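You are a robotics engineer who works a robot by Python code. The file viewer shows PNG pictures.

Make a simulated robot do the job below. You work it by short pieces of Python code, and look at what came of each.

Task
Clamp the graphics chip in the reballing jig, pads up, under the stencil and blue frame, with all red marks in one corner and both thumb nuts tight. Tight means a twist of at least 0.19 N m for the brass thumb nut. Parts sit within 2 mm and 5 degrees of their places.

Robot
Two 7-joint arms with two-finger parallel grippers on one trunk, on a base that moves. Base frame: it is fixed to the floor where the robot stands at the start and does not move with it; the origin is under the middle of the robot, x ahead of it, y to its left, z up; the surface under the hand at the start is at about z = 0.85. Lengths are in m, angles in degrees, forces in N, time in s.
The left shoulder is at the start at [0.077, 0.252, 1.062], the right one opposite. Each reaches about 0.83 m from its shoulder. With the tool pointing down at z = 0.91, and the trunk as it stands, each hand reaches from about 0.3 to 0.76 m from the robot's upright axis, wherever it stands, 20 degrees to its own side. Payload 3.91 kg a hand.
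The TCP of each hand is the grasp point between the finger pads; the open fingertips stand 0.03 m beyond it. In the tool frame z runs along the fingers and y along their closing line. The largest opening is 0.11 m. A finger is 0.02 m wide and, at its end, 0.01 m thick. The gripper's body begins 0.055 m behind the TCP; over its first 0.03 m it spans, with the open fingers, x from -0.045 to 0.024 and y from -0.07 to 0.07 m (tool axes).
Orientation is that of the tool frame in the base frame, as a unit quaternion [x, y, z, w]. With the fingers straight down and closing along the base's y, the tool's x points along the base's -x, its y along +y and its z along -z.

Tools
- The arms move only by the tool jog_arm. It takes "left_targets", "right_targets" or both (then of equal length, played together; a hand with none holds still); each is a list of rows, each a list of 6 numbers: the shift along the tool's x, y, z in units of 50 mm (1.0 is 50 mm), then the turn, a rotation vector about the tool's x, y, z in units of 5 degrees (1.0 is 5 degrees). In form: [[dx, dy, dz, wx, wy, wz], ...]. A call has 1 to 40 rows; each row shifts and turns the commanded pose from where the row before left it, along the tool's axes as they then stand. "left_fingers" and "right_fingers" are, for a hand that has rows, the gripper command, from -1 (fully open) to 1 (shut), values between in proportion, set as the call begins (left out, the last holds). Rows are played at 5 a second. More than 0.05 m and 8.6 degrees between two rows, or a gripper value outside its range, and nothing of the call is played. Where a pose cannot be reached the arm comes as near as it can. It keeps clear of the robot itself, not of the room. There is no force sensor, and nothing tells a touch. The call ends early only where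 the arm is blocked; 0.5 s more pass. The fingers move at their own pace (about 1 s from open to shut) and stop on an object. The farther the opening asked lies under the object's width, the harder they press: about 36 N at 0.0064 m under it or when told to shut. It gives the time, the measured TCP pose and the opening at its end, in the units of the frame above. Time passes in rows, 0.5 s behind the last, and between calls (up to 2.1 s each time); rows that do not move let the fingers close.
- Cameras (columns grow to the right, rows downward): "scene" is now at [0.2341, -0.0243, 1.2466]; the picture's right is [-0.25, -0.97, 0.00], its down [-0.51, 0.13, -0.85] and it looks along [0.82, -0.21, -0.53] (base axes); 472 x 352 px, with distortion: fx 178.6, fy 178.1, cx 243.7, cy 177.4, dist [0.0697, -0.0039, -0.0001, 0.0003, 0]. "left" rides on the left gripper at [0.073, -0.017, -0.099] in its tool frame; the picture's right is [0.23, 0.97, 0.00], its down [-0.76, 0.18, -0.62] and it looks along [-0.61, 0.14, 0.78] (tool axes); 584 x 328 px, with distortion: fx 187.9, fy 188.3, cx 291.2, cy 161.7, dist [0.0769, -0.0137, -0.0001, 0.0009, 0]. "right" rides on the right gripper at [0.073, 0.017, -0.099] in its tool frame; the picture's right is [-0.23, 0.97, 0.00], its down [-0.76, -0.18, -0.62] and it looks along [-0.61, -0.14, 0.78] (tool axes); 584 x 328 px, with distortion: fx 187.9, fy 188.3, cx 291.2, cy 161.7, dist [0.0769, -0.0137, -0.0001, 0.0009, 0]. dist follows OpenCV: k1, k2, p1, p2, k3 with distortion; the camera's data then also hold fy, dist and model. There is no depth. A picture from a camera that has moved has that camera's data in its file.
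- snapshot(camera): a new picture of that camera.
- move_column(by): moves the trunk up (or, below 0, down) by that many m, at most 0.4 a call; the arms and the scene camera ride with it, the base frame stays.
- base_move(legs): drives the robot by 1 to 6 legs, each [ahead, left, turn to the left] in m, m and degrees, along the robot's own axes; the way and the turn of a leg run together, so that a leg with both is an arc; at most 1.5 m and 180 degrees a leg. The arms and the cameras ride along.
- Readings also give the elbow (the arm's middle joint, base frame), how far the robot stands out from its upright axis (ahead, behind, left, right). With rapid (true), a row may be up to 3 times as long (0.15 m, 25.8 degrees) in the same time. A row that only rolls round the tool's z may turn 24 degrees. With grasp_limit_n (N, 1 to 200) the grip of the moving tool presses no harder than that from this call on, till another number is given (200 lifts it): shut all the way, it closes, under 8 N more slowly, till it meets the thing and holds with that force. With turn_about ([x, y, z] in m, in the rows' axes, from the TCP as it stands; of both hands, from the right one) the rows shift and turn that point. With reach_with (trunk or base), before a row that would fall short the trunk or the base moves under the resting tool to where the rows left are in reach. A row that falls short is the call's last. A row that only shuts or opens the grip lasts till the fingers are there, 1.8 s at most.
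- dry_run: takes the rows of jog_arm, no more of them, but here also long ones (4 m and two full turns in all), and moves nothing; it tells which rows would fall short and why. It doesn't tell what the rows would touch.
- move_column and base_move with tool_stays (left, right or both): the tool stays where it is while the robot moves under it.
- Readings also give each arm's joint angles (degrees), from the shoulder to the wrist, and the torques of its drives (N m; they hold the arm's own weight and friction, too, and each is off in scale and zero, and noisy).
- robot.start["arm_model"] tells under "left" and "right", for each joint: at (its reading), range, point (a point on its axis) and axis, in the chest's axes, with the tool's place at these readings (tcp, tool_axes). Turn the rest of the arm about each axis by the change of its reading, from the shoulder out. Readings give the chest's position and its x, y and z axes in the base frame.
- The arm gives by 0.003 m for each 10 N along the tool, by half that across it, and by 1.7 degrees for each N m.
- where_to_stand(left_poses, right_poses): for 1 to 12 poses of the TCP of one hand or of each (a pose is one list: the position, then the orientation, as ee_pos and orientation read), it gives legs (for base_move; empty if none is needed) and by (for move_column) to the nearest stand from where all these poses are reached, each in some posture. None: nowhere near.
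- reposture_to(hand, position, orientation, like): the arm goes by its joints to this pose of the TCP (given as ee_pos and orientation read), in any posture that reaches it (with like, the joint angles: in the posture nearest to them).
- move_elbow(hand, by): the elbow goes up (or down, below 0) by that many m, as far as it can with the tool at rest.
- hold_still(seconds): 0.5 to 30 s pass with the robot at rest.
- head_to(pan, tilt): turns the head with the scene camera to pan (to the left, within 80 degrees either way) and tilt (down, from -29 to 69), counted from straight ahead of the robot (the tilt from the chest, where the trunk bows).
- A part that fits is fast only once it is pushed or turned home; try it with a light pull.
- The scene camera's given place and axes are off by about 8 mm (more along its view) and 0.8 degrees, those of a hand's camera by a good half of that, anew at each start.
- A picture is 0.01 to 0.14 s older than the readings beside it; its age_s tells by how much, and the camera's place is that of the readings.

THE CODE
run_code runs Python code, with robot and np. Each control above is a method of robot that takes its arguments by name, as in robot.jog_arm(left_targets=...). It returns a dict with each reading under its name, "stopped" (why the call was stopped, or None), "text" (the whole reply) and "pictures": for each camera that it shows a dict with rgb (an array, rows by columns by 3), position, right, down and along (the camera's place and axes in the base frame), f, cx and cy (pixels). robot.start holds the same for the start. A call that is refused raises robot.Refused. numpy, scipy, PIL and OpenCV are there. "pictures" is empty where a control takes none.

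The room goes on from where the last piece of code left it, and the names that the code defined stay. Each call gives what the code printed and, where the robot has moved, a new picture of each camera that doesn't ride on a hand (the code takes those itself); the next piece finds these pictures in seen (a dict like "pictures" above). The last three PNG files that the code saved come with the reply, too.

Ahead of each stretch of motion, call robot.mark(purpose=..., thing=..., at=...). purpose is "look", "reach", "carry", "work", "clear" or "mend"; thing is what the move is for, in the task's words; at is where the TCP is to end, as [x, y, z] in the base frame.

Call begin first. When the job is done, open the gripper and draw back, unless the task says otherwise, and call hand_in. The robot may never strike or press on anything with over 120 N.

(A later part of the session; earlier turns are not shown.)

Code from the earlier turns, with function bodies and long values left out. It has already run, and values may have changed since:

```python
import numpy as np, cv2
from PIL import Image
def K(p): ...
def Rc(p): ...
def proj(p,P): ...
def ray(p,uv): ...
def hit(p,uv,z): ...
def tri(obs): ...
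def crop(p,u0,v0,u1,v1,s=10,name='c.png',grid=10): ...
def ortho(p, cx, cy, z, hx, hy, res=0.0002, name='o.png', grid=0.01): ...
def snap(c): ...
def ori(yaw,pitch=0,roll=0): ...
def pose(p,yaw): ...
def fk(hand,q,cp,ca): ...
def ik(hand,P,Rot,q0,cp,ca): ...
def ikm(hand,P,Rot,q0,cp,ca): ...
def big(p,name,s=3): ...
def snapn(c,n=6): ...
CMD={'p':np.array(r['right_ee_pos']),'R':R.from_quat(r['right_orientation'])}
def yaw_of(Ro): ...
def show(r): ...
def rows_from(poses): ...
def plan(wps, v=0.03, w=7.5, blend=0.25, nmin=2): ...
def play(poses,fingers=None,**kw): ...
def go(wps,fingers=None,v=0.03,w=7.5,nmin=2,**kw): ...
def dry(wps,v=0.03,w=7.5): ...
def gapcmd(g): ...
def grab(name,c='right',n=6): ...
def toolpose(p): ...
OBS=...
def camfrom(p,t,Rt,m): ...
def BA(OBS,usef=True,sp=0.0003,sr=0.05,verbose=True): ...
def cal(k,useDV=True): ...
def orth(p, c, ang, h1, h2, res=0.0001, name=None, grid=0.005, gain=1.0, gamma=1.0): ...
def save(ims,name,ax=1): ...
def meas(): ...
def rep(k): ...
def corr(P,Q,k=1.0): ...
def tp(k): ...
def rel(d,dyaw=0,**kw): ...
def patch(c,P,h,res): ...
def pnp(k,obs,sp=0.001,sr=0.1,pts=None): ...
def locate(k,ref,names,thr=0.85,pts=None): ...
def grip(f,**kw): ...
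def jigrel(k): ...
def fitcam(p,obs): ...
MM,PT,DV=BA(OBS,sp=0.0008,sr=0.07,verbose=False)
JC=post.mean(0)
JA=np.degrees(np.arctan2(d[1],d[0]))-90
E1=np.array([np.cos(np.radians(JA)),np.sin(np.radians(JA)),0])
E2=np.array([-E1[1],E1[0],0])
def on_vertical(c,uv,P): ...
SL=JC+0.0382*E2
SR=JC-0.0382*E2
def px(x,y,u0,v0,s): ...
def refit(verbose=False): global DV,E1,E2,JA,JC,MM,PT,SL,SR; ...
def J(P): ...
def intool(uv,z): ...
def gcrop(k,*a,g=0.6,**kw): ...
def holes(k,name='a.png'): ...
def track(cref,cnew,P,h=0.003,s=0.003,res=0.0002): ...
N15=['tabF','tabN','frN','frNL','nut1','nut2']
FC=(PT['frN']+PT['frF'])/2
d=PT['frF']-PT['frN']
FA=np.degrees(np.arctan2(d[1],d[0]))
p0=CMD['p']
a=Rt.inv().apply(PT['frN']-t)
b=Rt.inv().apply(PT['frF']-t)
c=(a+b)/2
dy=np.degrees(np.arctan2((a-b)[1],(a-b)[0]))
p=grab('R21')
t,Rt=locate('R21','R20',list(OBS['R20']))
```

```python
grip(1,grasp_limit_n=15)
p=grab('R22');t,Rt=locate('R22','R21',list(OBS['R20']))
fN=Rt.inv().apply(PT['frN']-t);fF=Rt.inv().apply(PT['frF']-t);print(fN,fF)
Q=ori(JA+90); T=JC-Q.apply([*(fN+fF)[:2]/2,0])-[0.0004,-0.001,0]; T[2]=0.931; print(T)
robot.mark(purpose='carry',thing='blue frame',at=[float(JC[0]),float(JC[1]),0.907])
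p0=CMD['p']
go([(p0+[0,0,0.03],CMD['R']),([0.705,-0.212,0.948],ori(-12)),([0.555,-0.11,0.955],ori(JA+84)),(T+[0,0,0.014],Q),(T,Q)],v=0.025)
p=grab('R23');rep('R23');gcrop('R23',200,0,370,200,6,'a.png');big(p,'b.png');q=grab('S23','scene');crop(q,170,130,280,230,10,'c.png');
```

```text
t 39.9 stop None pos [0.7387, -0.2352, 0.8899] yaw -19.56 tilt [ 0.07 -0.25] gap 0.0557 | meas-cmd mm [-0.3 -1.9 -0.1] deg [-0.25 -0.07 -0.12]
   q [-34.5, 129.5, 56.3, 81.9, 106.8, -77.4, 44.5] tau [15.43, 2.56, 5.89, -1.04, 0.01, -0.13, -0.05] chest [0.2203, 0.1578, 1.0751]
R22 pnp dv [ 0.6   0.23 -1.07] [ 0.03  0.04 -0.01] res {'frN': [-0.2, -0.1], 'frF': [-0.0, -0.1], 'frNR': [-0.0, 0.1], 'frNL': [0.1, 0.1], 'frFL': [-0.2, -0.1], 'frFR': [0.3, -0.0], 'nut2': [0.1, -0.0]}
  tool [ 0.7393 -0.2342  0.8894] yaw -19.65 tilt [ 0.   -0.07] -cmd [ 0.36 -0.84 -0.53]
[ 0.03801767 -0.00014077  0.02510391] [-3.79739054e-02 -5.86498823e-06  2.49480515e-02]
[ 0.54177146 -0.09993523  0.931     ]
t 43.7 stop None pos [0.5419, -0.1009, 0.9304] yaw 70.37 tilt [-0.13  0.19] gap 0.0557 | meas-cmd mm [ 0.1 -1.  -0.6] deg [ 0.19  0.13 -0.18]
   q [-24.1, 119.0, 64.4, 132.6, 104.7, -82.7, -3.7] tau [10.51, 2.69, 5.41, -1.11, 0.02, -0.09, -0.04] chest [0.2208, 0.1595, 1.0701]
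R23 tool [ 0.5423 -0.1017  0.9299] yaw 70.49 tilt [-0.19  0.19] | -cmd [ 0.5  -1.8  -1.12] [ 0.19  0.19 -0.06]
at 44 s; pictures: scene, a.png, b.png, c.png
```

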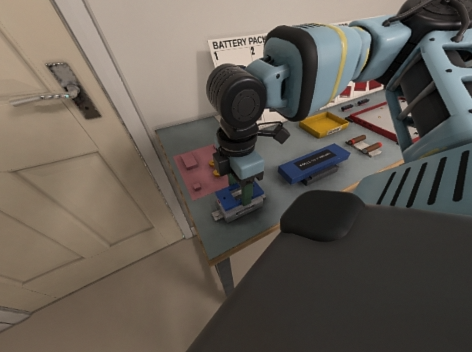

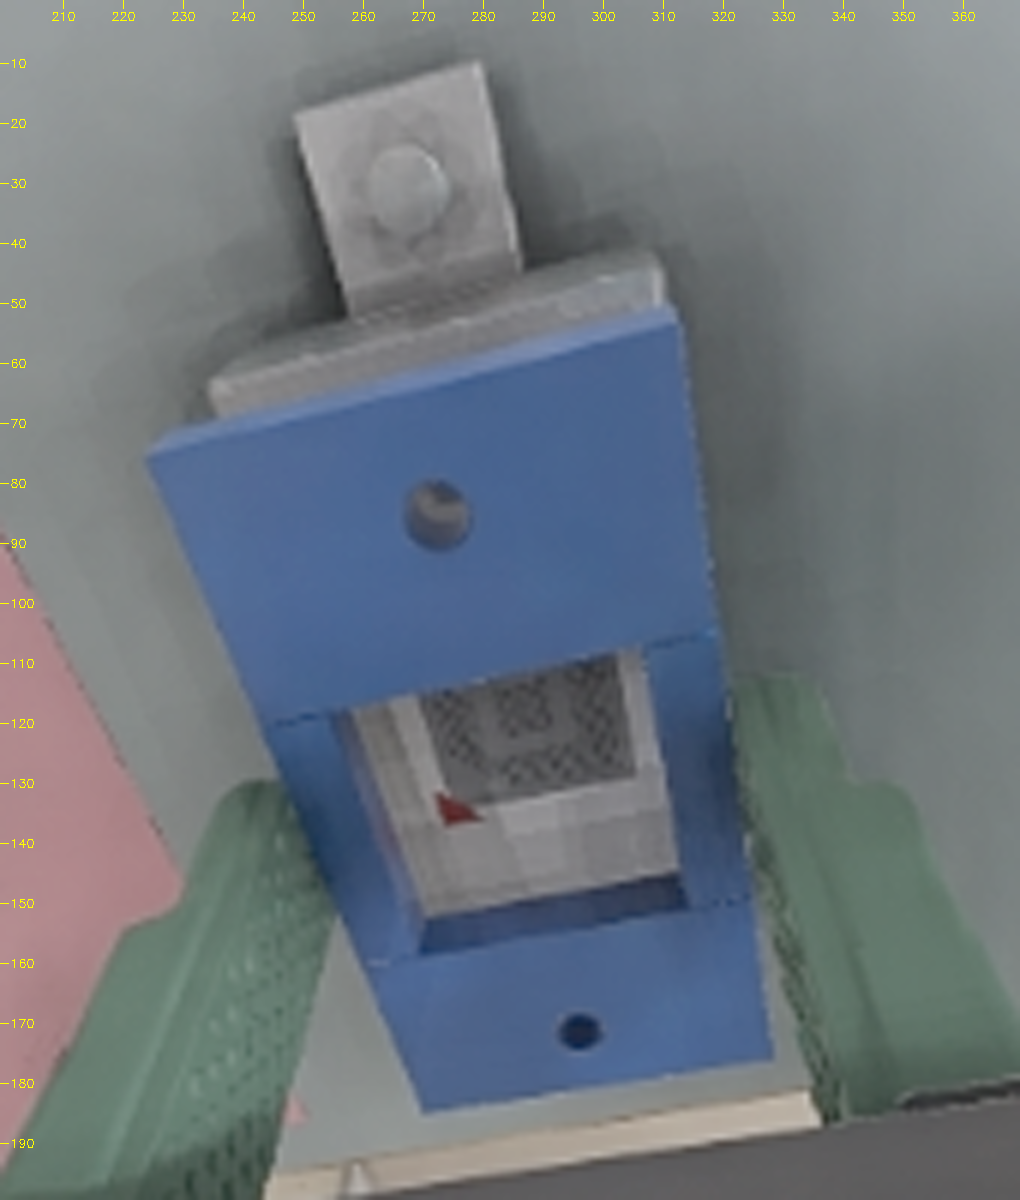

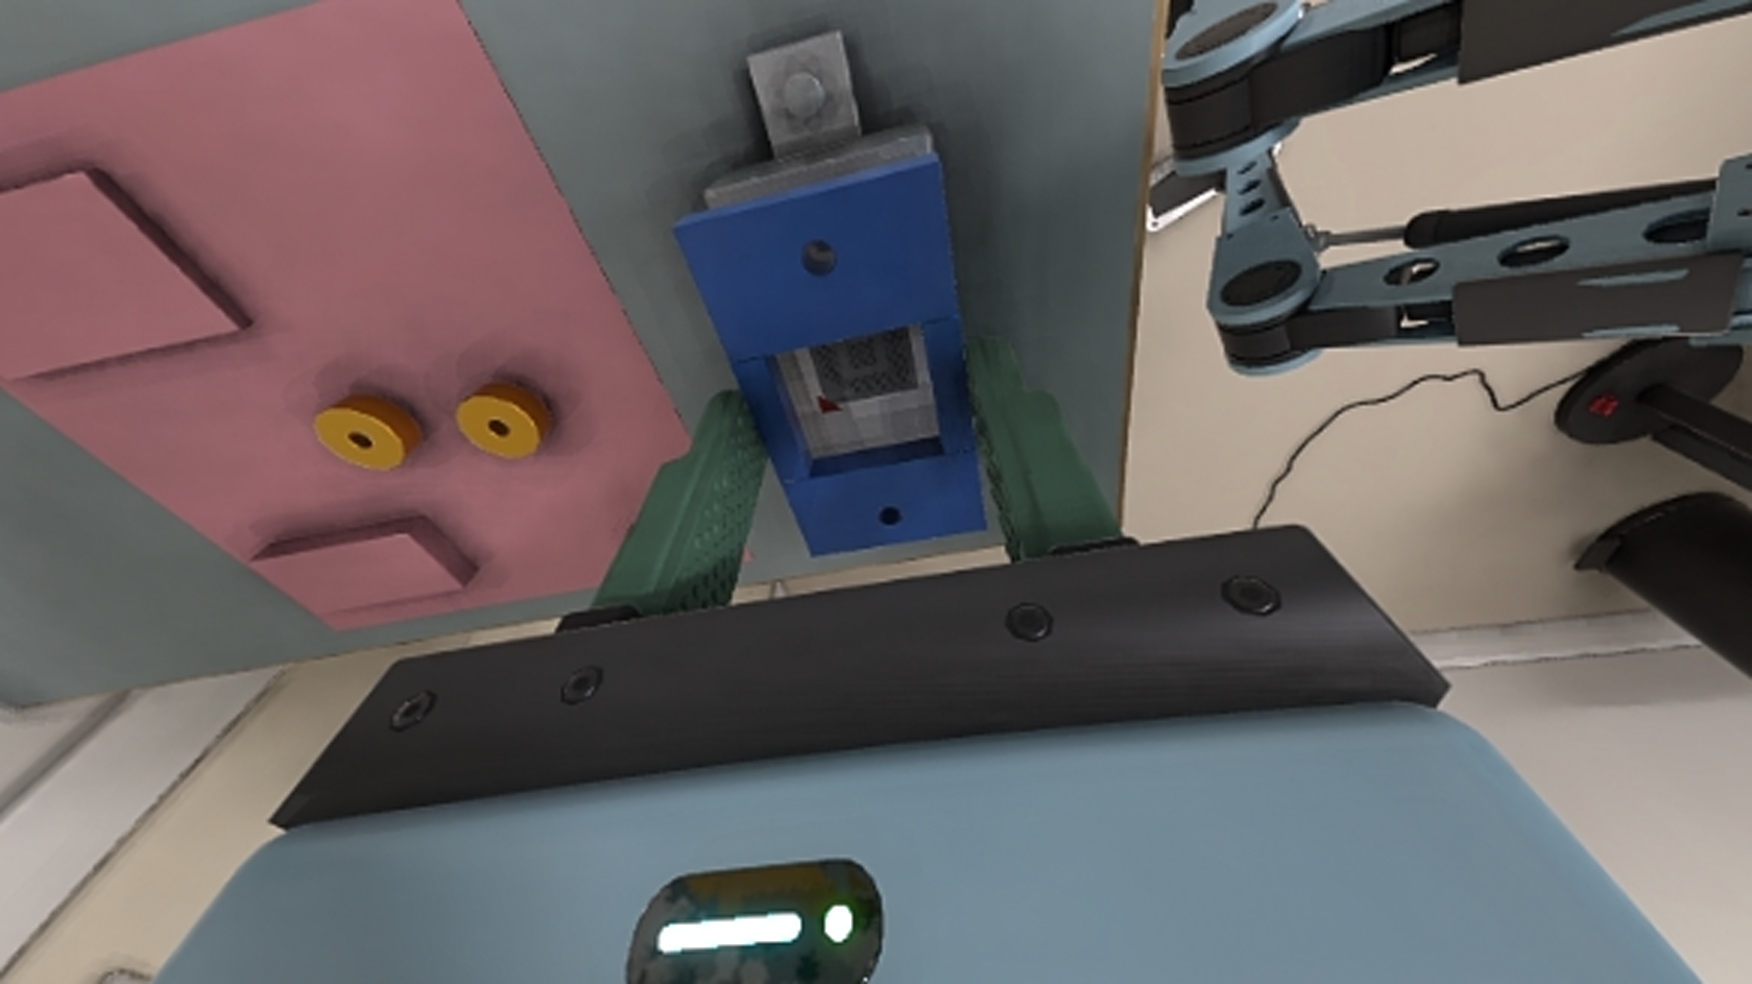

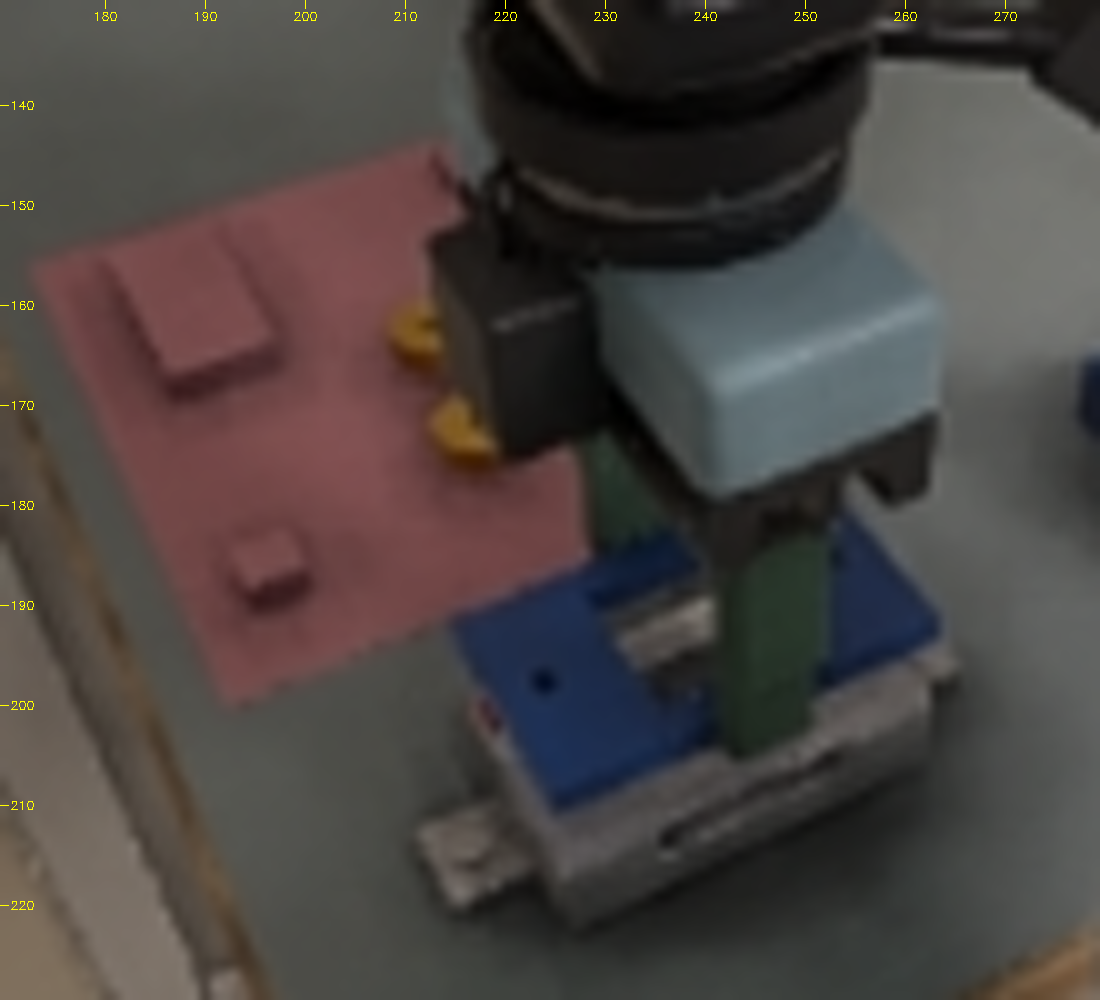

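```python
t,Rt=locate('R19','R18',N15+['rpFO','rpNO'])
XP=dict(PT); XP['stRed']=JC+0.0145*E1+0.015*E2+[0,0,0.0008]
o={}
for n in ['tabF','tabN','nut1','nut2']:
    uv,sc=track(cal('R15'),cal('R23'),XP[n]); print(n,uv,sc); o[n]=uv
uv,sc=track(cal('R19'),cal('R23'),XP['stRed']); print(uv,sc); o['stRed']=uv
t,Rt=pnp('R23',o,pts=XP);jigrel('R23')
hN=intool(px(438,515,200,0,6),0.025);hF=intool(px(580,1031,200,0,6),0.025);print(hN,hF)
print(J(t+Rt.apply(hN+[0,0,0.0098])),J(t+Rt.apply(hF+[0,0,0.0098])))
print(proj(cal('R23'),[SR[0],SR[1],0.8928]));holes('R23')
```

```text
R19 pnp dv [ 0.29 -0.4   0.  ] [0.   0.04 0.03] res {'tabF': [-0.2, -0.0], 'tabN': [0.1, 0.0], 'frNL': [0.1, -0.0], 'nut1': [-0.0, -0.1], 'nut2': [-0.1, 0.1], 'rpFO': [-0.1, 0.0], 'rpNO': [0.1, 0.0]}
  tool [ 0.5432 -0.1016  0.9004] yaw 70.89 tilt [-0.33 -0.05] -cmd [  1.41  -1.67 -30.56]
tabF [248.4793026   18.18310447] 0.9944187
tabN [279.70932101   9.56902094] 0.98722833
nut1 [165.76738418 142.06861614] 0.9612288
nut2 [119.46775953 145.96557896] 0.95912474
[277.00411031 134.57363653] 0.9533074
R23 pnp dv [ 0.09  0.53 -0.13] [0.02 0.02 0.03] res {'tabF': [0.1, 0.1], 'tabN': [0.0, -0.2], 'nut1': [0.0, -0.1], 'nut2': [0.1, 0.1], 'stRed': [-1.3, 0.1]}
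  tool [ 0.5424 -0.1012  0.9297] yaw 70.52 tilt [-0.21  0.21] -cmd [ 0.59 -1.28 -1.26]
tool rel jig mm [ 0.2  -0.18 57.37] dyaw 89.97 tilt [-0.27  0.13]
[0.03800906 0.00010316 0.025     ] [-0.03792759  0.00018594  0.025     ]
[ -0.09 -38.11  22.49] [-0.13 37.83 22.65]
[273.58219406  79.67046202]
at 44 s; pictures: a.png
```

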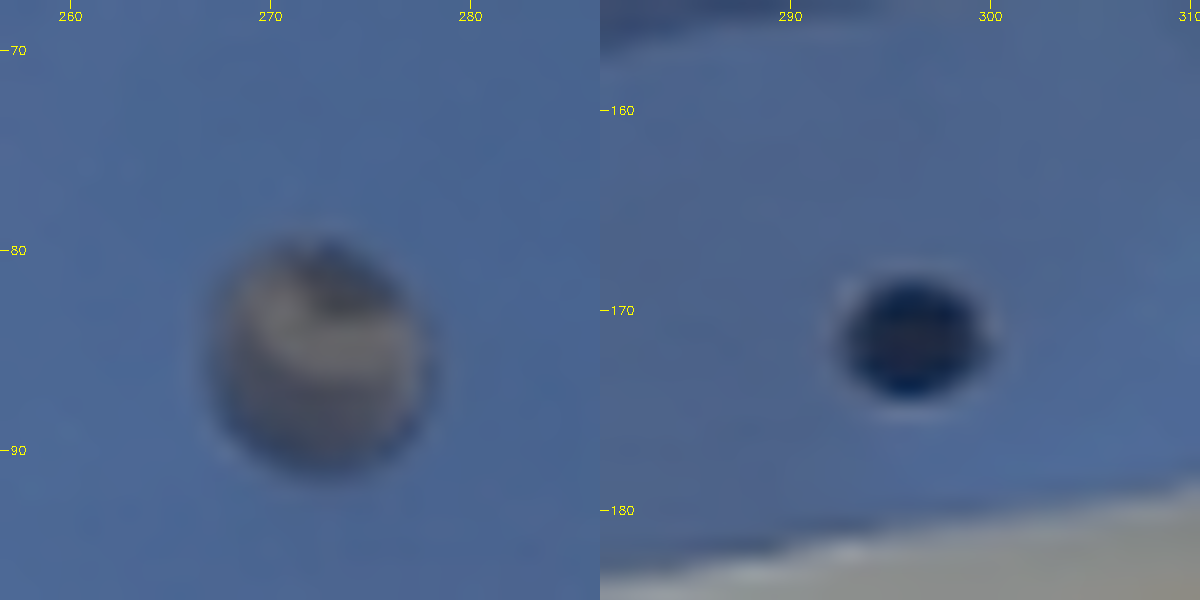

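```python
N23=['tabF','tabN','nut1','nut2']
rel([0,0,-0.008],0,nmin=3)
p=grab('R24');t,Rt=locate('R24','R23',N23);jigrel('R24')
print(J(t+Rt.apply(hN+[0,0,0.0098])),J(t+Rt.apply(hF+[0,0,0.0098])));holes('R24')
```

```text
t 44.6 stop None pos [0.5413, -0.101, 0.9224] yaw 70.21 tilt [-0.29  0.22] gap 0.0557 | meas-cmd mm [-0.5 -1.1 -0.6] deg [ 0.21  0.29 -0.34]
   q [-24.8, 118.9, 63.6, 133.1, 103.5, -81.8, -3.3] tau [10.3, 2.71, 5.46, -0.39, -0.1, -0.04, -0.01] chest [0.2208, 0.1595, 1.0701]
R24 pnp dv [ 0.21  1.41 -1.29] [0.02 0.02 0.  ] res {'tabF': [-0.1, -0.3], 'tabN': [0.1, 0.4], 'nut1': [-0.0, -0.1], 'nut2': [0.1, 0.1]}
  tool [ 0.5419 -0.1013  0.9215] yaw 70.39 tilt [-0.16  0.15] -cmd [ 0.12 -1.37 -1.54]
tool rel jig mm [-0.21 -0.42 49.09] dyaw 89.84 tilt [-0.2   0.09]
[ -0.54 -38.37  14.23] [-0.42 37.56 14.34]
at 45 s; pictures: scene, a.png
```

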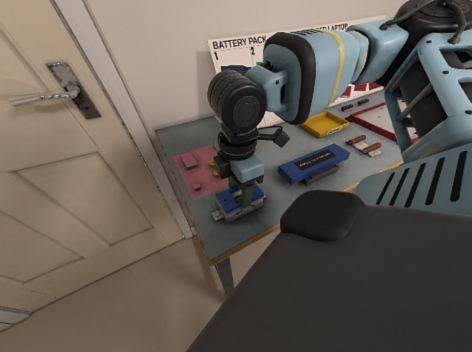

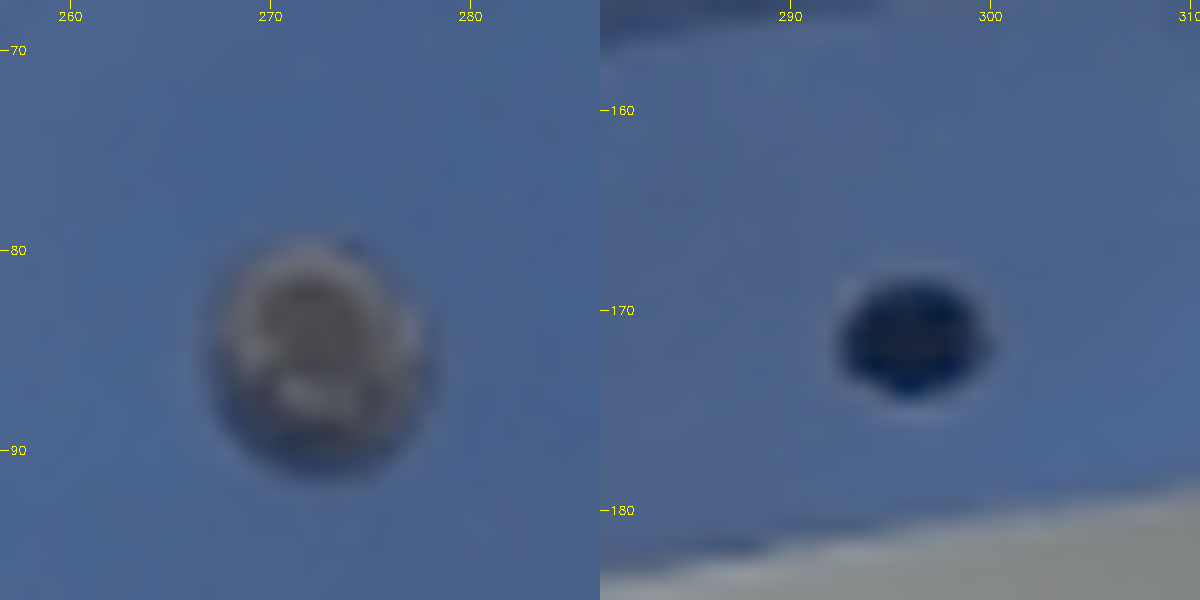

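```python
rel(0.0004*E1+0.0003*E2+[0,0,-0.0135],0.1,v=0.006)
p=grab('R25');t,Rt=locate('R25','R24',N23);jigrel('R25')
print(J(t+Rt.apply(hN+[0,0,0.0098])),J(t+Rt.apply(hF+[0,0,0.0098])));gcrop('R25',200,0,370,200,6,'a.png');
```

```text
t 45.8 stop None pos [0.5414, -0.1016, 0.911] yaw 70.21 tilt [-0.29  0.22] gap 0.0557 | meas-cmd mm [-0.8 -1.8  1.5] deg [ 0.21  0.29 -0.44]
   q [-26.0, 119.2, 62.4, 133.3, 101.6, -80.3, -2.8] tau [10.21, 3.23, 5.3, -0.37, -0.19, 0.01, 0.0] chest [0.2208, 0.1595, 1.0701]
R25 pnp dv [ 1.24  0.02 -0.98] [0.01 0.02 0.01] res {'tabF': [0.0, 0.1], 'tabN': [-0.1, -0.1], 'nut1': [-0.0, 0.1], 'nut2': [0.0, -0.2]}
  tool [ 0.5421 -0.1006  0.9099] yaw 70.46 tilt [-0.18  0.24] -cmd [-0.14 -0.79  0.36]
tool rel jig mm [-0.25  0.34 37.49] dyaw 89.91 tilt [-0.25  0.17]
[ -0.56 -37.57   2.58] [-0.53 38.37  2.8 ]
at 46 s; pictures: scene, a.png
```

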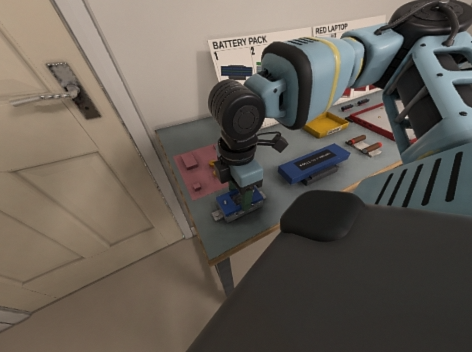

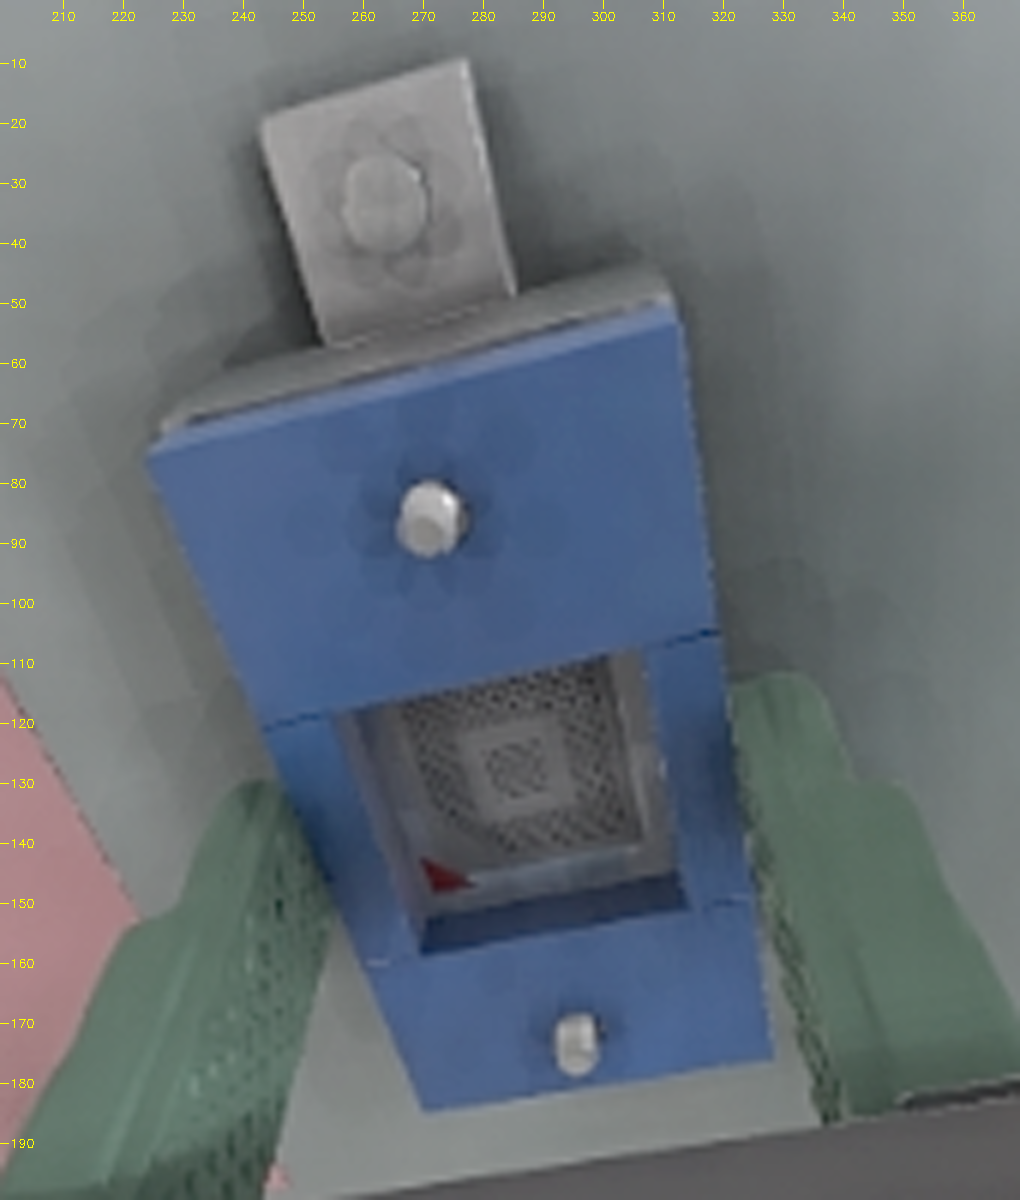

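```python
rel(0.0003*E1+[0,0,-0.002],0)
p=grab('R26');t,Rt=locate('R26','R25',N23);jigrel('R26')
robot.mark(purpose='clear',thing='blue frame',at=[0.5423,-0.1008,0.908])
grip(gapcmd(0.068))
p=grab('R27');t,Rt=locate('R27','R26',N23);jigrel('R27')
save([gcrop('R26',200,0,370,200,5,None),gcrop('R27',200,0,370,200,5,None)],'a.png')
orth(cal('R27'),JC+[0,0,0.0106],JA,0.036,0.058,0.0001,'b.png',gamma=0.6);
```

```text
t 46.5 stop None pos [0.5427, -0.1015, 0.9094] yaw 70.37 tilt [0.03 0.16] gap 0.0557 | meas-cmd mm [ 0.2 -1.6  1.9] deg [ 0.16 -0.03 -0.28]
   q [-26.1, 119.1, 62.3, 133.4, 101.3, -80.1, -2.7] tau [9.79, 3.09, 4.63, -0.06, -0.25, 0.02, 0.01] chest [0.2205, 0.1595, 1.0701]
R26 pnp dv [-0.54  0.89 -0.78] [0.01 0.03 0.07] res {'tabF': [-0.0, -0.0], 'nut1': [-0.0, 0.0], 'nut2': [0.1, 0.0]}
  tool [ 0.5422 -0.1006  0.9089] yaw 70.49 tilt [-0.01  0.21] -cmd [-0.37 -0.71  1.45]
tool rel jig mm [-0.2   0.34 36.57] dyaw 89.94 tilt [-0.08  0.19]
t 47.1 stop None pos [0.5412, -0.1016, 0.9078] yaw 70.37 tilt [0.19 0.13] gap 0.0676 | meas-cmd mm [-1.3 -1.7  0.3] deg [ 0.13 -0.19 -0.28]
   q [-26.3, 119.1, 62.1, 133.6, 100.9, -79.8, -2.6] tau [10.02, 3.08, 5.31, -0.66, 0.03, -0.17, -0.05] chest [0.2208, 0.1595, 1.0701]
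R27 pnp dv [ 0.23 -0.23  0.19] [-0.01 -0.01  0.03] res {'tabF': [-0.0, -0.0], 'nut1': [0.0, -0.0], 'nut2': [-0.0, 0.1]}
  tool [ 0.5423 -0.1006  0.9069] yaw 70.47 tilt [0.01 0.18] -cmd [-0.23 -0.72 -0.59]
tool rel jig mm [-0.06  0.38 34.54] dyaw 89.92 tilt [-0.05  0.18]
at 47 s; pictures: scene, a.png, b.png
```

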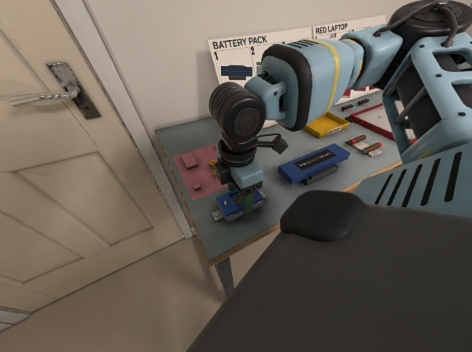

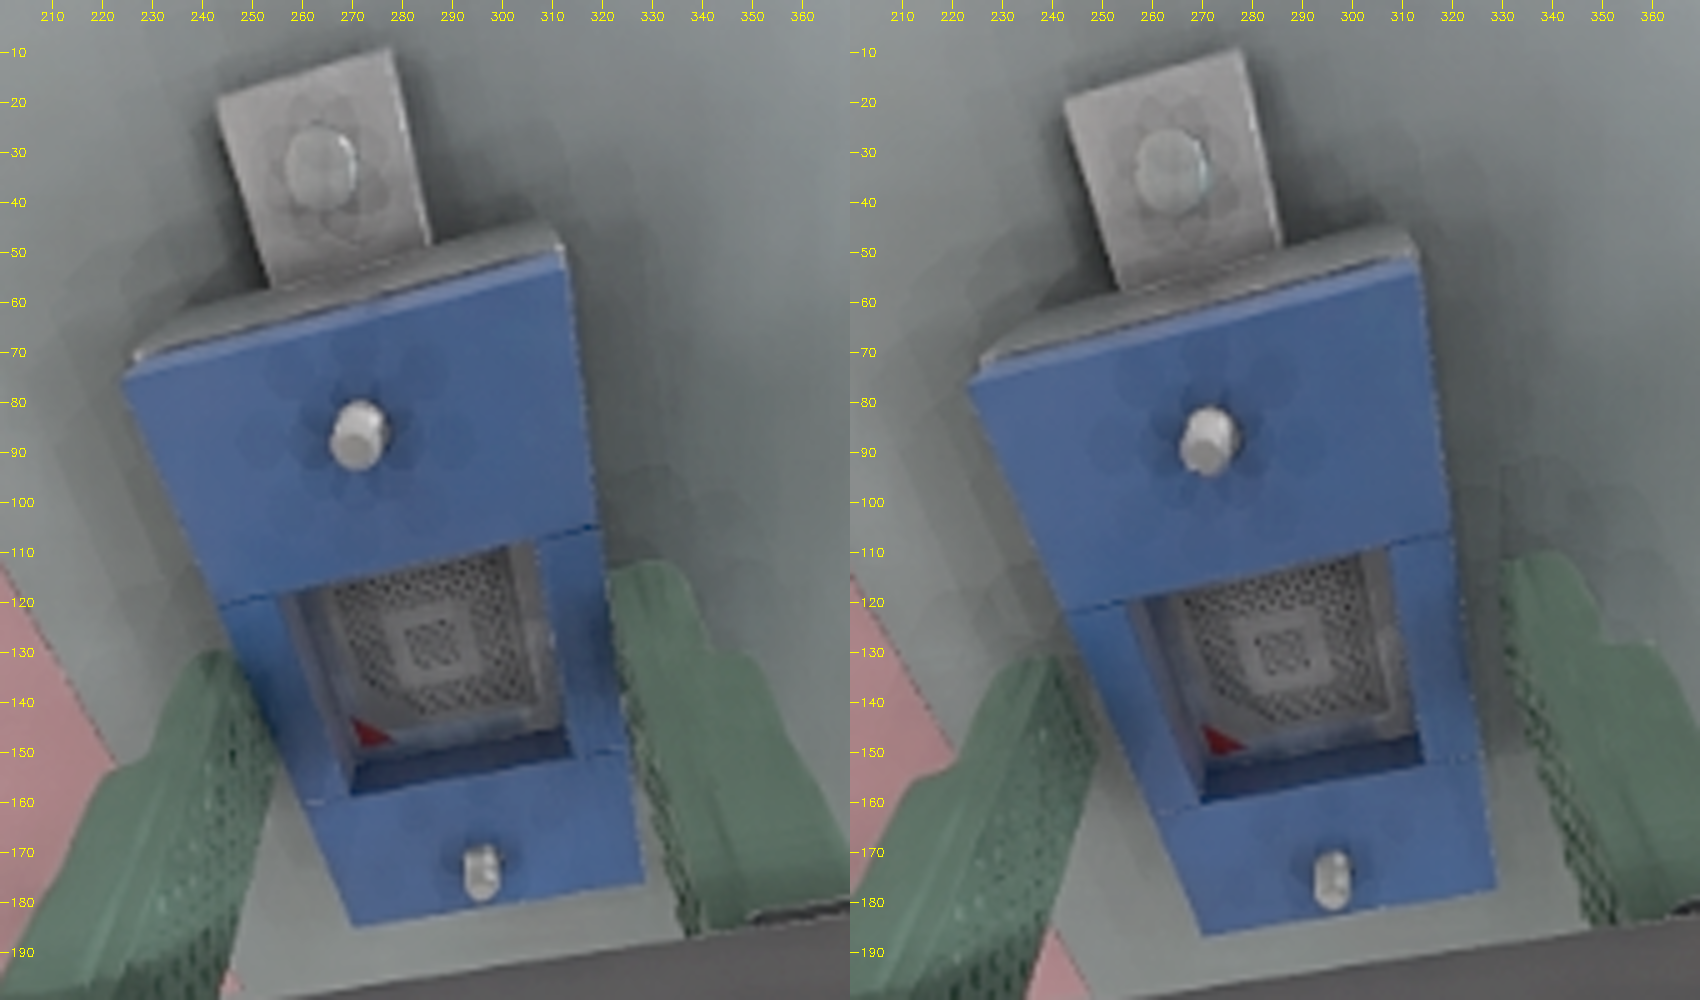

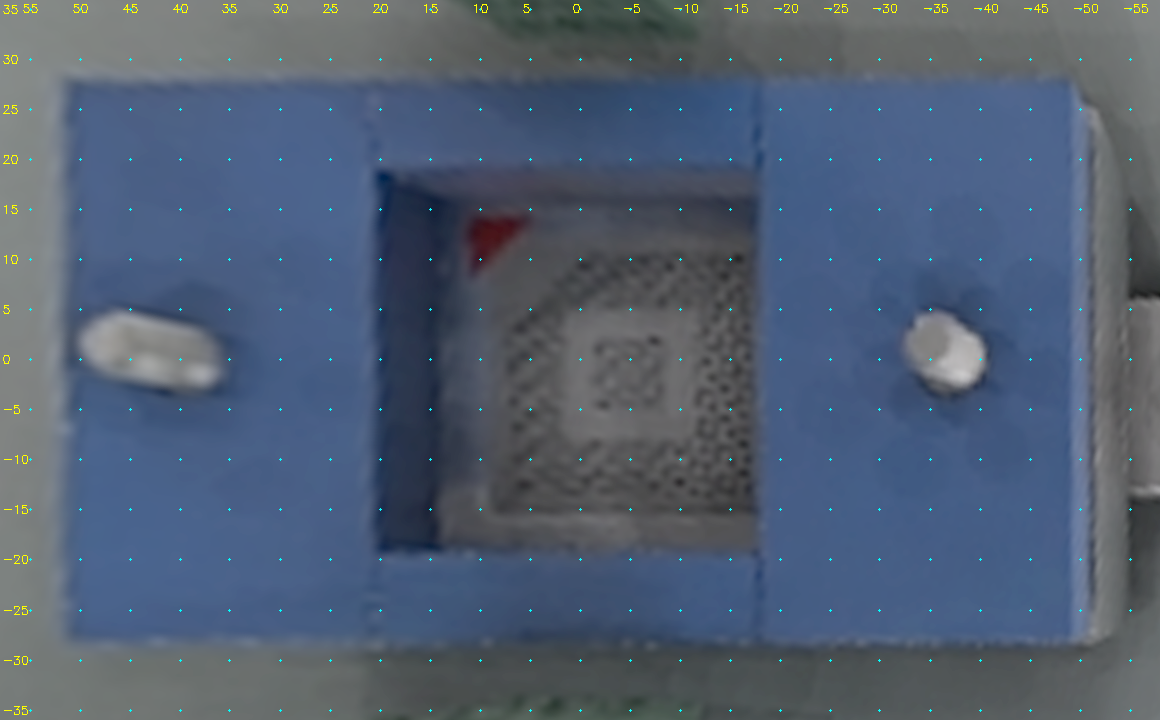

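```python
save([orth(cal(k),PT['nut2'],-19.4,0.022,0.022,0.00008,gamma=0.7) for k in ['R13','R21','R15']],'a.png')
c=cal('R15'); im=gcrop('R15',95,120,195,170,15,None)
for n in ['nut1','nut2']:
    for dz,rr,col in [(0,0.012,(0,255,0)),(0.008,0.012,(255,0,0)),(0.013,0.006,(0,0,255))]:
        for a in np.arange(0,360,15):
            u=proj(c,PT[n]+[rr*np.cos(np.radians(a)),rr*np.sin(np.radians(a)),-dz]); cv2.circle(im,(int((u[0]-95+.5)*15),int((u[1]-120+.5)*15)),2,col,-1)
Image.fromarray(im).save('b.png')
def turnposes(p,y0,y1,n): return [(np.array(p,float),ori(y)) for y in np.linspace(y0,y1,n+1)[1:]]
for S in [SR,SL]:
    ps_=[(CMD['p']+[0,0,0.04],CMD['R']),(np.array([0.6656,-0.139,0.94]),ori(150)),(np.array([0.6656,-0.139,0.885]),ori(150)),(np.array([0.6656,-0.139,0.94]),ori(150)),(np.array([S[0],S[1],0.94]),ori(222)),(np.array([S[0],S[1],0.925]),ori(222))]+turnposes([S[0],S[1],0.92],222,-95,6)
    print(robot.dry_run(right_targets=rows_from(ps_))['text'])
```

```text
every row is in reach
every row is in reach
at 47 s; pictures: scene, a.png, b.png
```

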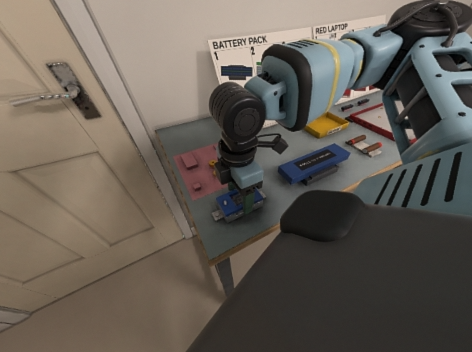

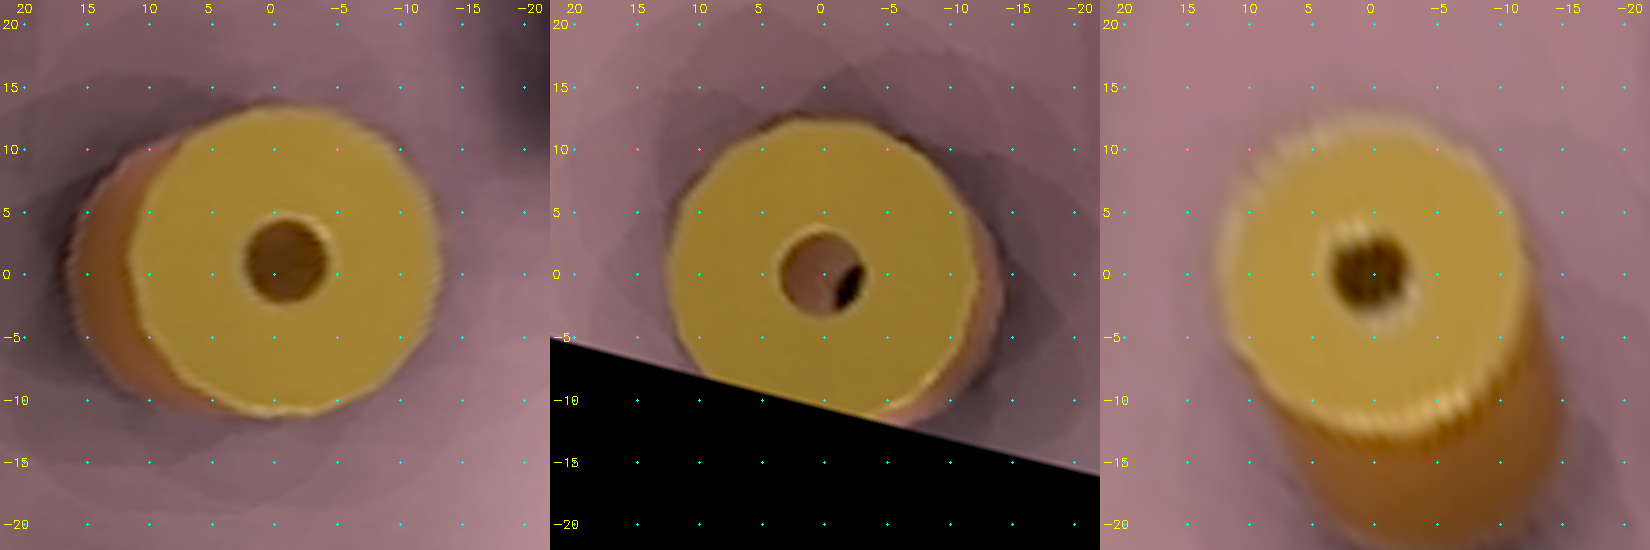

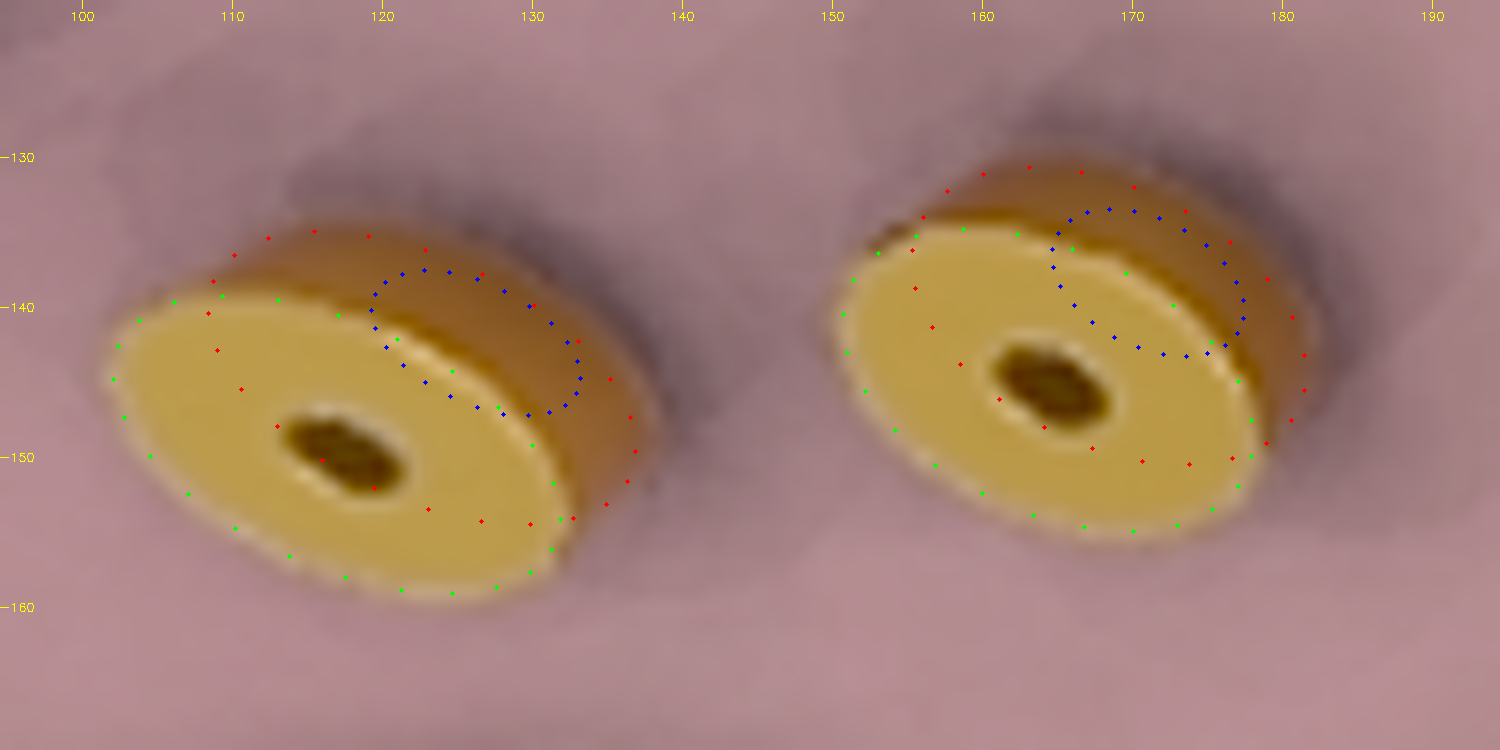

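```python
n1=PT['nut1'].copy()
robot.mark(purpose='reach',thing='brass thumb nut',at=[float(n1[0]),float(n1[1]),0.885])
p0=CMD['p']
go([(p0+[0,0,0.034],CMD['R']),([0.57,-0.108,0.95],ori(88))],v=0.025)
go([([n1[0]-0.008,n1[1]+0.003,0.93],ori(145)),([n1[0],n1[1]+0.001,0.915],ori(152)),([n1[0],n1[1]+0.001,0.901],ori(152))],fingers=gapcmd(0.038),v=0.025)
p=grab('R28');rep('R28');big(p,'b.png');gcrop('R28',235,85,345,185,11,'a.png');
```

```text
t 48.8 stop None pos [0.57, -0.1079, 0.9516] yaw 88.06 tilt [-0.   -0.16] gap 0.0676 | meas-cmd mm [0.  0.1 1.6] deg [-0.16  0.    0.06]
   q [-26.0, 120.4, 67.0, 126.3, 105.7, -85.3, -25.6] tau [10.73, 2.49, 5.4, -1.22, 0.02, -0.01, -0.01] chest [0.2189, 0.1597, 1.0783]
t 51.7 stop None pos [0.6644, -0.1396, 0.9024] yaw 151.76 tilt [-0.25 -0.06] gap 0.0379 | meas-cmd mm [-1.1 -1.6  1.4] deg [-0.06  0.25 -0.24]
   q [-37.6, 125.7, 67.7, 105.9, 100.1, -81.7, -103.6] tau [13.68, 2.24, 6.19, -0.04, -0.24, 0.0, 0.0] chest [0.219, 0.1597, 1.0785]
R28 tool [ 0.6652 -0.1402  0.9014] yaw 152.03 tilt [-0.24  0.01] | -cmd [-0.27 -2.22  0.45] [0.01 0.24 0.03]
at 52 s; pictures: scene, b.png, a.png
```

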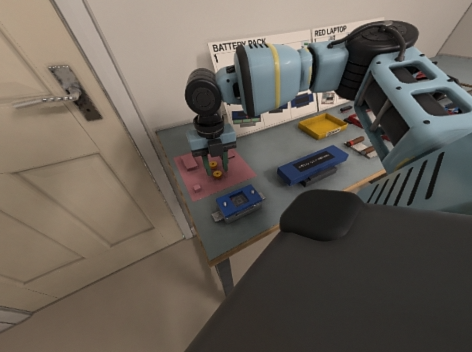

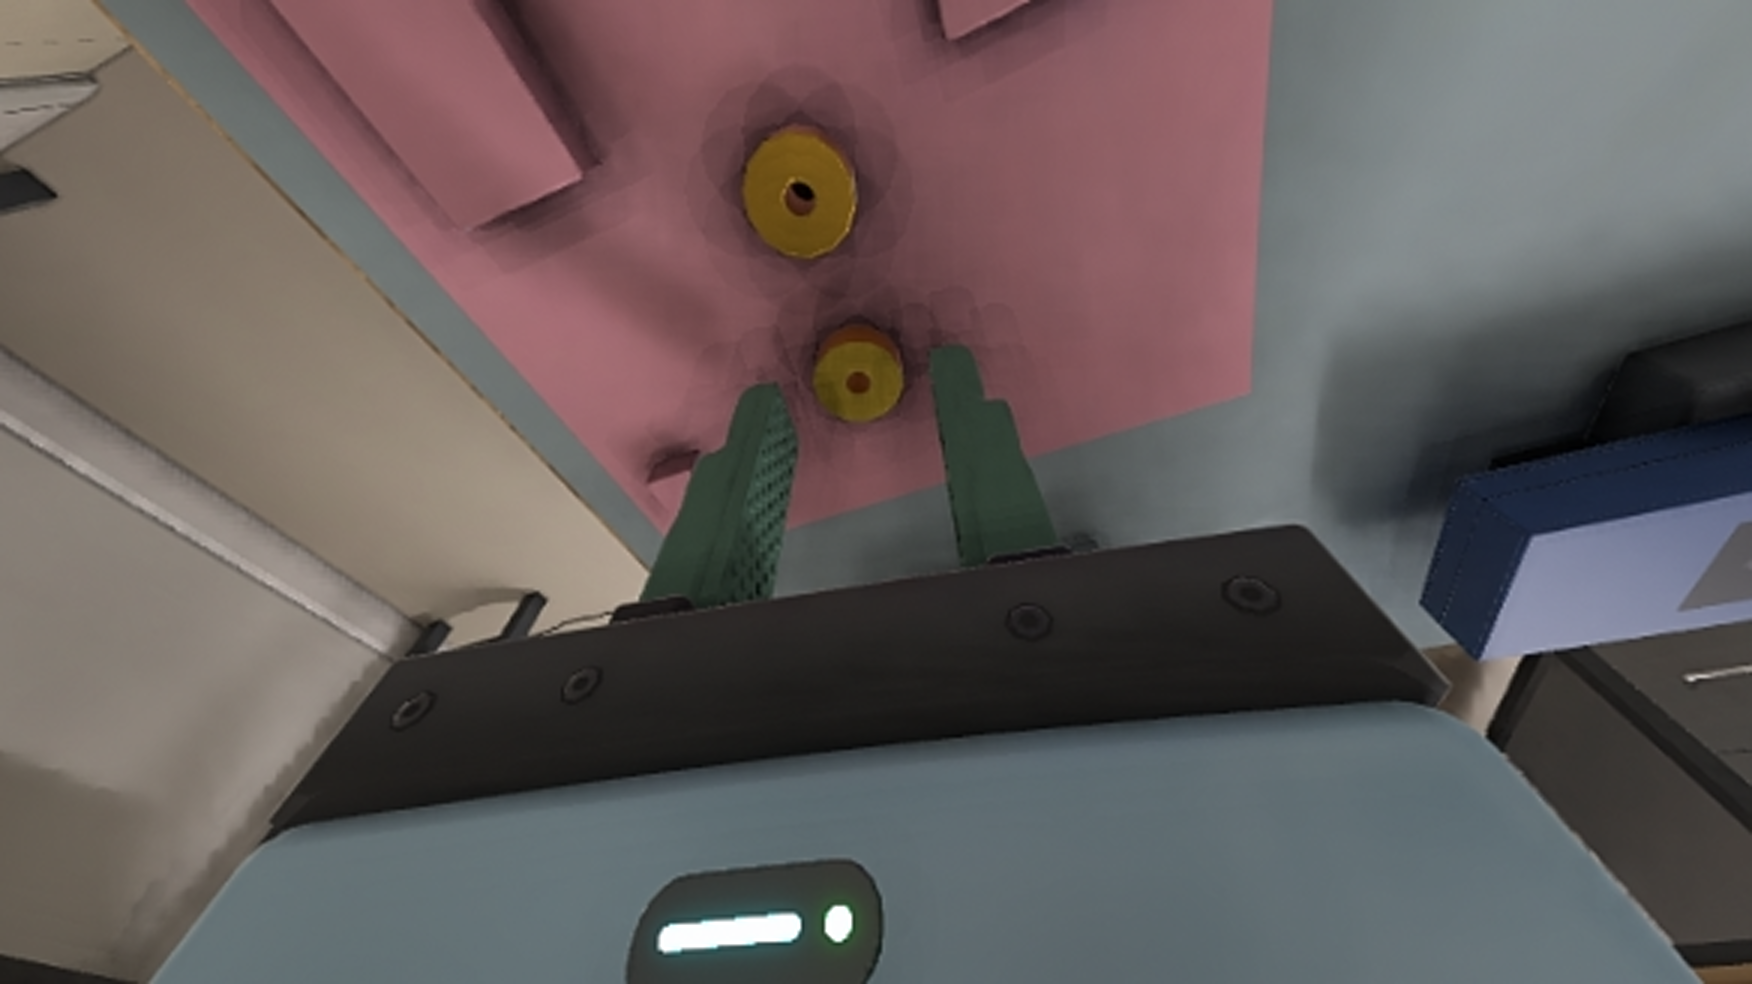

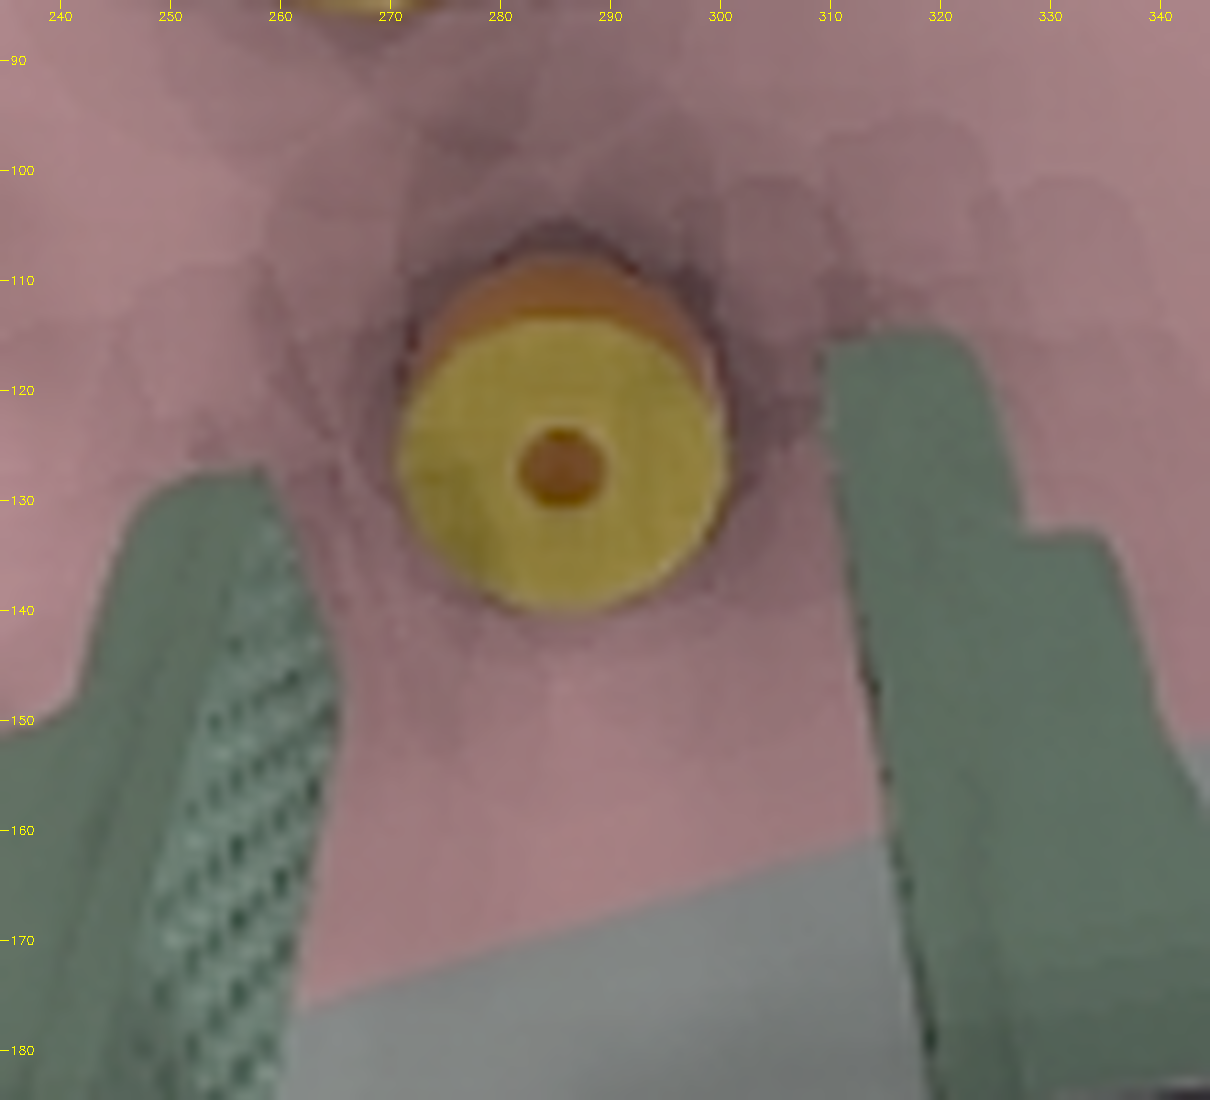

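```python
OBS['R28']={'nut1':px(562,468,235,85,11),'nut2':px(800,197,0,0,3),'matNR':px(1250,394,0,0,3)}
refit()
t,Rt=pnp('R28',OBS['R28'])
c=Rt.inv().apply(PT['nut1']-t);print(c)
rel(Rt.apply([c[0],c[1],0])+[0,0,-(c[2]-0.0222)],0,v=0.01)
p=grab('R29');t,Rt=locate('R29','R28',list(OBS['R28']),thr=0.7)
print(Rt.inv().apply(PT['nut1']-t));gcrop('R29',235,85,345,185,11,'a.png');
```

```text
cost 55.0 m mm [ 0.13  3.04 -2.11] deg [-0.26  0.5  -0.48] sd [0.37 0.29 1.1 ] [0.09 0.09 0.1 ] fg [-0.88  0.8   0.1 ]
[ 0.54226265 -0.1010261   0.87230228] -19.454233115713578
R28 pnp dv [0.03 0.56 0.17] [ 0.   -0.    0.01] res {'nut1': [0.0, -0.0], 'nut2': [-0.0, 0.0], 'matNR': [0.0, -0.0]}
  tool [ 0.6652 -0.1397  0.9016] yaw 152.04 tilt [-0.24  0.01] -cmd [-0.24 -1.66  0.61]
[ 9.10930379e-05 -7.17142072e-04  3.87686140e-02]
t 52.8 stop None pos [0.6652, -0.1394, 0.8841] yaw 151.76 tilt [-0.25 -0.06] gap 0.0379 | meas-cmd mm [-0.7 -2.  -0.3] deg [-0.06  0.25 -0.24]
   q [-39.1, 125.9, 66.5, 106.0, 98.7, -79.6, -103.3] tau [13.72, 1.72, 6.3, 0.02, -0.17, -0.02, -0.01] chest [0.2189, 0.1597, 1.0785]
R29 pnp dv [-0.16 -0.79 -0.23] [-0.01  0.01  0.  ] res {'nut1': [0.1, -0.1], 'nut2': [-0.0, 0.0], 'matNR': [0.0, 0.0]}
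  tool [ 0.6656 -0.1393  0.8836] yaw 151.99 tilt [-0.19 -0.06] -cmd [-0.3  -1.86 -0.83]
[-0.00013456 -0.00018719  0.02075919]
at 53 s; pictures: scene, a.png
```

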